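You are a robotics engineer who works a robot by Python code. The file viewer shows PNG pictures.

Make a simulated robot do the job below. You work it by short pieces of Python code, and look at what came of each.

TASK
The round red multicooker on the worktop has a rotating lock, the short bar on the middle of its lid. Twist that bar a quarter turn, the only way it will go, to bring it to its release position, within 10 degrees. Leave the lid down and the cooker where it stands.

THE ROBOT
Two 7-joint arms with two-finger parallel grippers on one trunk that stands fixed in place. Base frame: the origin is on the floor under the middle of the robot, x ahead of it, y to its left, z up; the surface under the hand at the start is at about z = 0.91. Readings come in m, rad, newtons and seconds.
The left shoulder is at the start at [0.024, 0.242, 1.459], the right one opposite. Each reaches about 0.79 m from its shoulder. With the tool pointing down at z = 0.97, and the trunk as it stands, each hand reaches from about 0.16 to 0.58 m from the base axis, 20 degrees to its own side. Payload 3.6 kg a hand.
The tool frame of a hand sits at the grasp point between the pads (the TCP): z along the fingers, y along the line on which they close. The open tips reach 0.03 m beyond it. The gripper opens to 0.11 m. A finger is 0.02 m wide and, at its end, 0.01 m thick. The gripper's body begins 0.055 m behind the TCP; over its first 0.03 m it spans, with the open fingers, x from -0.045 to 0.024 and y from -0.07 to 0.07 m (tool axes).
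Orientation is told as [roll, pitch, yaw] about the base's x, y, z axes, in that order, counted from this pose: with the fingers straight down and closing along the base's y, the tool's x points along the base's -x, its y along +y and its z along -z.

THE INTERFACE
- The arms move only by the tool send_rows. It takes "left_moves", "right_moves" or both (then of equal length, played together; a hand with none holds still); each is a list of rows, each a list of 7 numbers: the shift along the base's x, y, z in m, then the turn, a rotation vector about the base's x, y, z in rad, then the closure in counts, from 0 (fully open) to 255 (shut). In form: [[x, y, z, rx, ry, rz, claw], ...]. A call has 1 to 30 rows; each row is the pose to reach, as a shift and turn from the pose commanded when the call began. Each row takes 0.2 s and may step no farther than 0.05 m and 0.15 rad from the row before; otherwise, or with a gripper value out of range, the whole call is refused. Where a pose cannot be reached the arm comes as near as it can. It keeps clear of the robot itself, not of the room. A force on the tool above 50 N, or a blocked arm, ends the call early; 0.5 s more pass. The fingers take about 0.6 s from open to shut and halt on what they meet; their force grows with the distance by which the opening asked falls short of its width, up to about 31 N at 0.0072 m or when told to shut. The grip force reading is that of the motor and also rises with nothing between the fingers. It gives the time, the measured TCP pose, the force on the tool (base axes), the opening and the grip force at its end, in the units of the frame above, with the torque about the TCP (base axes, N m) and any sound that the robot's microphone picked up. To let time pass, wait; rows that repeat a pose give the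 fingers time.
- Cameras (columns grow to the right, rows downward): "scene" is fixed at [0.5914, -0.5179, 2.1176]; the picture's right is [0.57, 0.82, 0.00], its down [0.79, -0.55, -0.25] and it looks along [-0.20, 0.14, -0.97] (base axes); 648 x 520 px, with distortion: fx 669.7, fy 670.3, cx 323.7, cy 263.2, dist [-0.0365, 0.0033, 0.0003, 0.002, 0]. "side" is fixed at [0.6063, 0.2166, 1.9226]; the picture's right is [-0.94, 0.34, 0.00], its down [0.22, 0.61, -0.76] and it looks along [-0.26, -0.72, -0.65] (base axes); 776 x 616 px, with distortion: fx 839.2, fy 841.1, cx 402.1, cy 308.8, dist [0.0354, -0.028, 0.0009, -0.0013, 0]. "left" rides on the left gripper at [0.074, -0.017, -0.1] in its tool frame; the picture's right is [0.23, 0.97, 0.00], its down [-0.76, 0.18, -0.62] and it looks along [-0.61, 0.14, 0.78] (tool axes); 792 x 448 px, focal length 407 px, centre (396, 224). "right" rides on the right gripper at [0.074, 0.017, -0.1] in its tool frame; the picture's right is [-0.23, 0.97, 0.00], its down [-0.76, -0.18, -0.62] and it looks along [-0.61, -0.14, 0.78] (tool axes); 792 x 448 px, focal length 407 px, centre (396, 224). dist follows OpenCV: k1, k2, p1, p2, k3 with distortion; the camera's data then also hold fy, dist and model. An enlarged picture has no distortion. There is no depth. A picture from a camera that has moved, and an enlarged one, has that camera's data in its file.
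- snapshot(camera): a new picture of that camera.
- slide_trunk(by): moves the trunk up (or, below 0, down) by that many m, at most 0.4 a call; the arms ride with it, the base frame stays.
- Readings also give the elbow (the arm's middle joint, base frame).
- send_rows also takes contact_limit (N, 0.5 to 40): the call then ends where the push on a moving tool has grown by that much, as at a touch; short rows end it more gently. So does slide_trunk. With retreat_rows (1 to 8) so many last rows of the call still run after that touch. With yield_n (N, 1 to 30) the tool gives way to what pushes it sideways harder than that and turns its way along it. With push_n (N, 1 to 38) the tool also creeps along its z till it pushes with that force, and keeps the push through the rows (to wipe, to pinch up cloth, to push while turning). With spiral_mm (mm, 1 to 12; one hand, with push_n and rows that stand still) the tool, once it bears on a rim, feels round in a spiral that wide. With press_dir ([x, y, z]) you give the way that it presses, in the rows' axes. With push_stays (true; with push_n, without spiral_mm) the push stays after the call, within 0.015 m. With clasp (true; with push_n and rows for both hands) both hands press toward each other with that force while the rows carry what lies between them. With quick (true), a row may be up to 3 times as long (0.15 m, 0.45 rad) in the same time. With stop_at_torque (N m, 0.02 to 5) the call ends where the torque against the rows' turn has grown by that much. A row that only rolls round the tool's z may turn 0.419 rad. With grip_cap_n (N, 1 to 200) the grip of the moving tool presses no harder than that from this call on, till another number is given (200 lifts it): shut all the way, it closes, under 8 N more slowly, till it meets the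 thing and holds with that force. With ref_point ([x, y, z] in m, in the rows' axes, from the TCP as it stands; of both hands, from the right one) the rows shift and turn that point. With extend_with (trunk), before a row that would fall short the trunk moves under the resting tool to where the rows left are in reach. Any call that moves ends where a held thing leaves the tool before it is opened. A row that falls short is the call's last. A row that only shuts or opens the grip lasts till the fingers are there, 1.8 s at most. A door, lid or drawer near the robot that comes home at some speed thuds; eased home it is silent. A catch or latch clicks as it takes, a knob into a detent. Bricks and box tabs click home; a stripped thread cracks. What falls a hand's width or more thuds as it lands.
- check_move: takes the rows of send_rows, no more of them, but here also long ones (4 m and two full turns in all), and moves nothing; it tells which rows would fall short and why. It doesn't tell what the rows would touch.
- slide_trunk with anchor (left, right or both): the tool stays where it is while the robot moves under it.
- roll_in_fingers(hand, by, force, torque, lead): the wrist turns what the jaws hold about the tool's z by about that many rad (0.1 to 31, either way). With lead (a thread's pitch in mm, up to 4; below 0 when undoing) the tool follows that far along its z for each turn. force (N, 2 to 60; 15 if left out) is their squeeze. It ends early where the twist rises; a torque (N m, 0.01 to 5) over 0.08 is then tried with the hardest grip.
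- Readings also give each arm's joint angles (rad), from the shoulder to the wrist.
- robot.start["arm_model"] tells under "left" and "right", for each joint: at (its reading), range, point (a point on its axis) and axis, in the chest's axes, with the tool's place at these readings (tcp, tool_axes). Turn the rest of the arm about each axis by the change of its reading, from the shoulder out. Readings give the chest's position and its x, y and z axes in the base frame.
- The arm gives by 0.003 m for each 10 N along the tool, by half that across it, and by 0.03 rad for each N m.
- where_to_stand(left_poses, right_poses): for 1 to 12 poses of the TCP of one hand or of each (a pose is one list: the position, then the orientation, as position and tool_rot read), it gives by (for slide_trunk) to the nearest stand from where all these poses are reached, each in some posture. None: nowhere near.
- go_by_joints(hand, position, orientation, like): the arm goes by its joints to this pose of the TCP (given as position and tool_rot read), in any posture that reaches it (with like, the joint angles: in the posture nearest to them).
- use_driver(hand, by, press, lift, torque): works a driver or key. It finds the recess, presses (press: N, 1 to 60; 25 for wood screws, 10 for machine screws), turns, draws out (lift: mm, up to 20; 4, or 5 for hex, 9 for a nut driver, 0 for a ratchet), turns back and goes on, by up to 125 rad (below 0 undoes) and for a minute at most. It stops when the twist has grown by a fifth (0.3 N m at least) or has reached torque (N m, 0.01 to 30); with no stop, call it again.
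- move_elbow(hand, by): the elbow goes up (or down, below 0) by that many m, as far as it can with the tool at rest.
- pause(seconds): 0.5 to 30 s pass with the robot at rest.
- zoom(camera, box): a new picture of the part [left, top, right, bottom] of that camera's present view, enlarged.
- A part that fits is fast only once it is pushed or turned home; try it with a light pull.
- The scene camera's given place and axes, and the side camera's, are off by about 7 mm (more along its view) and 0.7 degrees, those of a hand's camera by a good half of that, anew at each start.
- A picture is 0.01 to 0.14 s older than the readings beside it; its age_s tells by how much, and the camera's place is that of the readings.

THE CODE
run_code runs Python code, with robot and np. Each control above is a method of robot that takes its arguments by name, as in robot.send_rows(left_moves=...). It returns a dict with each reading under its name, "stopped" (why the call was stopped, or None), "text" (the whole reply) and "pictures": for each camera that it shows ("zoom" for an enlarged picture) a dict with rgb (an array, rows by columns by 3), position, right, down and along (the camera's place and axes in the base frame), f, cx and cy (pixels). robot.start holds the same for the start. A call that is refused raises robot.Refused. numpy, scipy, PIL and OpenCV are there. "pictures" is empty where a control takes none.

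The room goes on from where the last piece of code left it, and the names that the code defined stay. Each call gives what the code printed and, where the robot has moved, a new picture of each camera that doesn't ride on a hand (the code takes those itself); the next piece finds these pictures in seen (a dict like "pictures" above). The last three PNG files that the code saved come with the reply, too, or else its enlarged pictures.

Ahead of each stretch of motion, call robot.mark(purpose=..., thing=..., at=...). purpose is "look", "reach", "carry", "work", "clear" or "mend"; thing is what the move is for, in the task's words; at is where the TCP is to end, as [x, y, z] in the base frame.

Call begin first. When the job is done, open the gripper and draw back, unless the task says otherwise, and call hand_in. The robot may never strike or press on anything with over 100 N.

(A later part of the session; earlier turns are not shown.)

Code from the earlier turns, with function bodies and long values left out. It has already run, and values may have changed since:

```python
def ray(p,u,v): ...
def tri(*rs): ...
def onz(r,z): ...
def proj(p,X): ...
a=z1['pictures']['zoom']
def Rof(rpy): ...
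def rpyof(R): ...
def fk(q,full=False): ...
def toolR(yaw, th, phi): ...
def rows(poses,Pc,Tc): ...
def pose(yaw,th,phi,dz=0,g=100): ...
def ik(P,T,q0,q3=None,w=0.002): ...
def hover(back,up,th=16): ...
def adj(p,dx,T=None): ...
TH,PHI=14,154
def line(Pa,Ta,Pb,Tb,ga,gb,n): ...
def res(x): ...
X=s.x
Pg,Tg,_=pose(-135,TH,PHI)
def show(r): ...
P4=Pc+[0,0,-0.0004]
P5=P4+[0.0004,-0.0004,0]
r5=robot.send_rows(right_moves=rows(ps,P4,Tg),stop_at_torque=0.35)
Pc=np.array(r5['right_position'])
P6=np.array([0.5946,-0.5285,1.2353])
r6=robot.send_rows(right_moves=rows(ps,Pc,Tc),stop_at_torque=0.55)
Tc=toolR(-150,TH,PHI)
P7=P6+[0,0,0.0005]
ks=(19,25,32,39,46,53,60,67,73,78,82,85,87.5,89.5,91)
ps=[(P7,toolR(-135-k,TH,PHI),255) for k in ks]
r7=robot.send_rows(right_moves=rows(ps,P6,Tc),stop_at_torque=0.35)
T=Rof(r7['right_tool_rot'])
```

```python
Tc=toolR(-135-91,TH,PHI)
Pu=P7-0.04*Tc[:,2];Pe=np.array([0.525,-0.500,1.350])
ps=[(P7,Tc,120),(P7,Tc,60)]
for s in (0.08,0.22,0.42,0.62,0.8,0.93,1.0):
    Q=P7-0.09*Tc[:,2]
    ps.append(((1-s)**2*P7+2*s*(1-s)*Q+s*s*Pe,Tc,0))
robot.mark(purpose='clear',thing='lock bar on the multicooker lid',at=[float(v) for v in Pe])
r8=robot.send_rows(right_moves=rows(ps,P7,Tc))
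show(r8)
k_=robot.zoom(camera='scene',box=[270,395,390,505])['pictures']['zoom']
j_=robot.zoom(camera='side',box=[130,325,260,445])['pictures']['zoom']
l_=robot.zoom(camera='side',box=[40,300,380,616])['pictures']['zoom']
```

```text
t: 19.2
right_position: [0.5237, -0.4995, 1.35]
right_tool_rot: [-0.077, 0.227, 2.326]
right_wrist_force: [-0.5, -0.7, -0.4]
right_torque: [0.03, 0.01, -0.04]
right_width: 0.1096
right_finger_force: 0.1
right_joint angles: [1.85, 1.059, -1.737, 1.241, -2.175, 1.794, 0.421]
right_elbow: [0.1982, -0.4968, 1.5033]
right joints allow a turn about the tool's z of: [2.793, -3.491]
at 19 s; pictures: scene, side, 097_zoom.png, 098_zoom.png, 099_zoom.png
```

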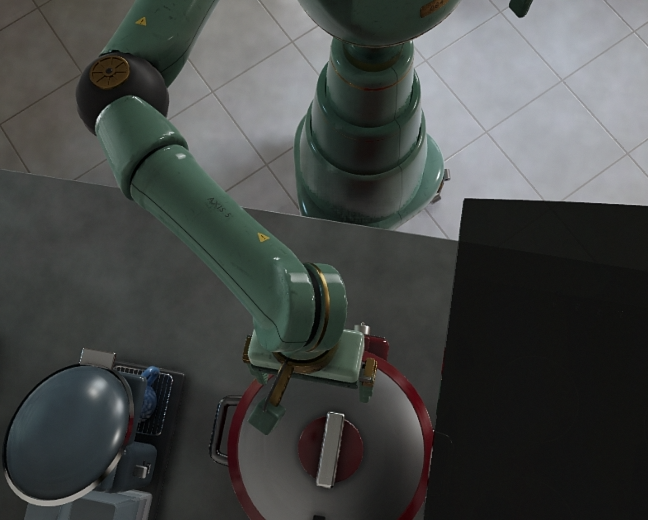

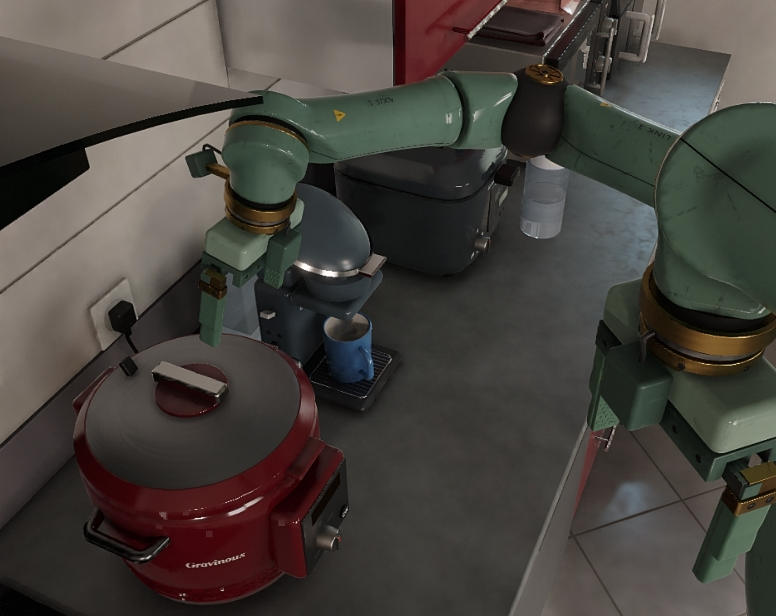

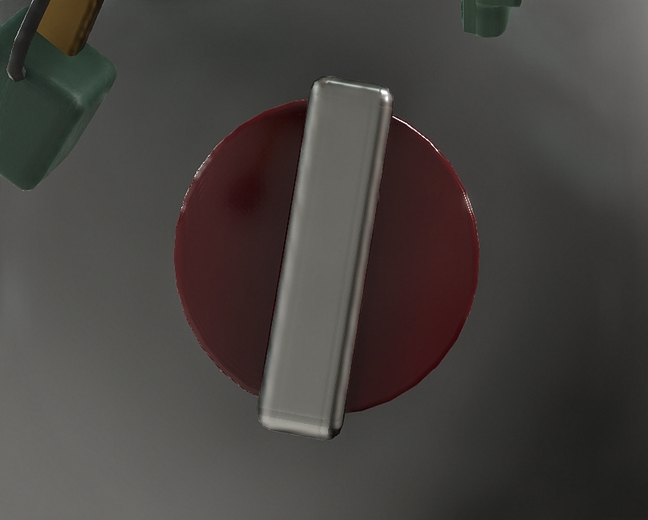

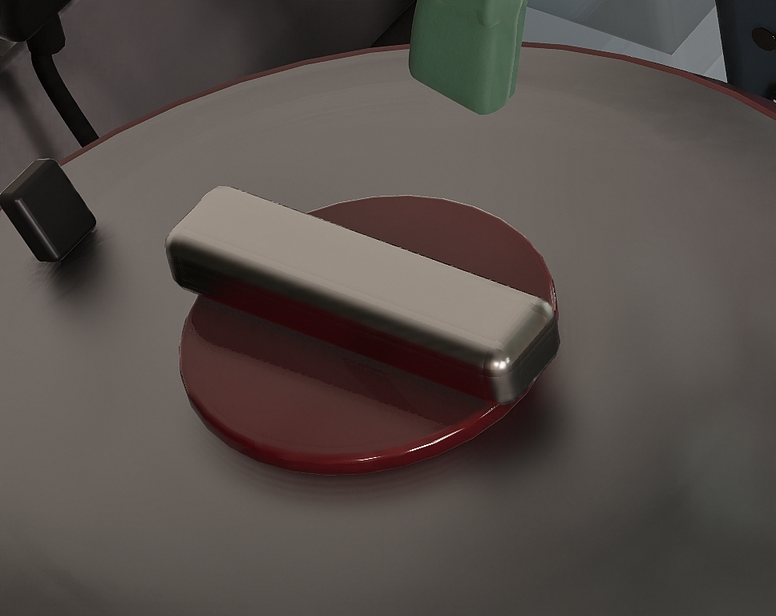

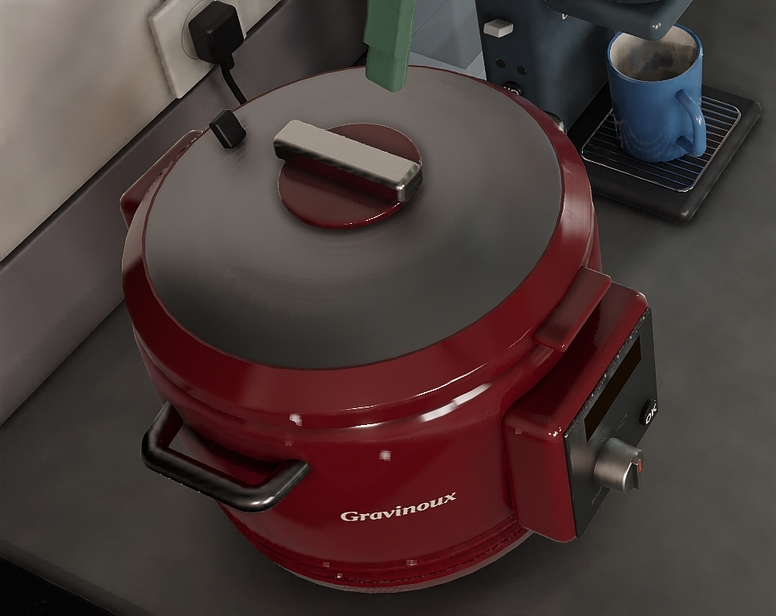

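```python
def az(p,u1,u2):
    p=adj(p,X[10:16]);v=onz(ray(p,*u2),X[2])-onz(ray(p,*u1),X[2]);return np.degrees(np.arctan2(v[1],v[0]))
a0=az(a,(192,185),(478,237));a1=az(k_,(308,100),(260,397));a2=az(k_,(392,115),(345,412))
print(a0,a1,a2,a0-(a1+a2)/2)
```

```text
44.86889607143408 -44.62626278573677 -44.820032963217244 89.59204394591109
at 19 s; pictures: none, as the robot has not moved
```

Request:
hand_in()

```text
Handed in.
```

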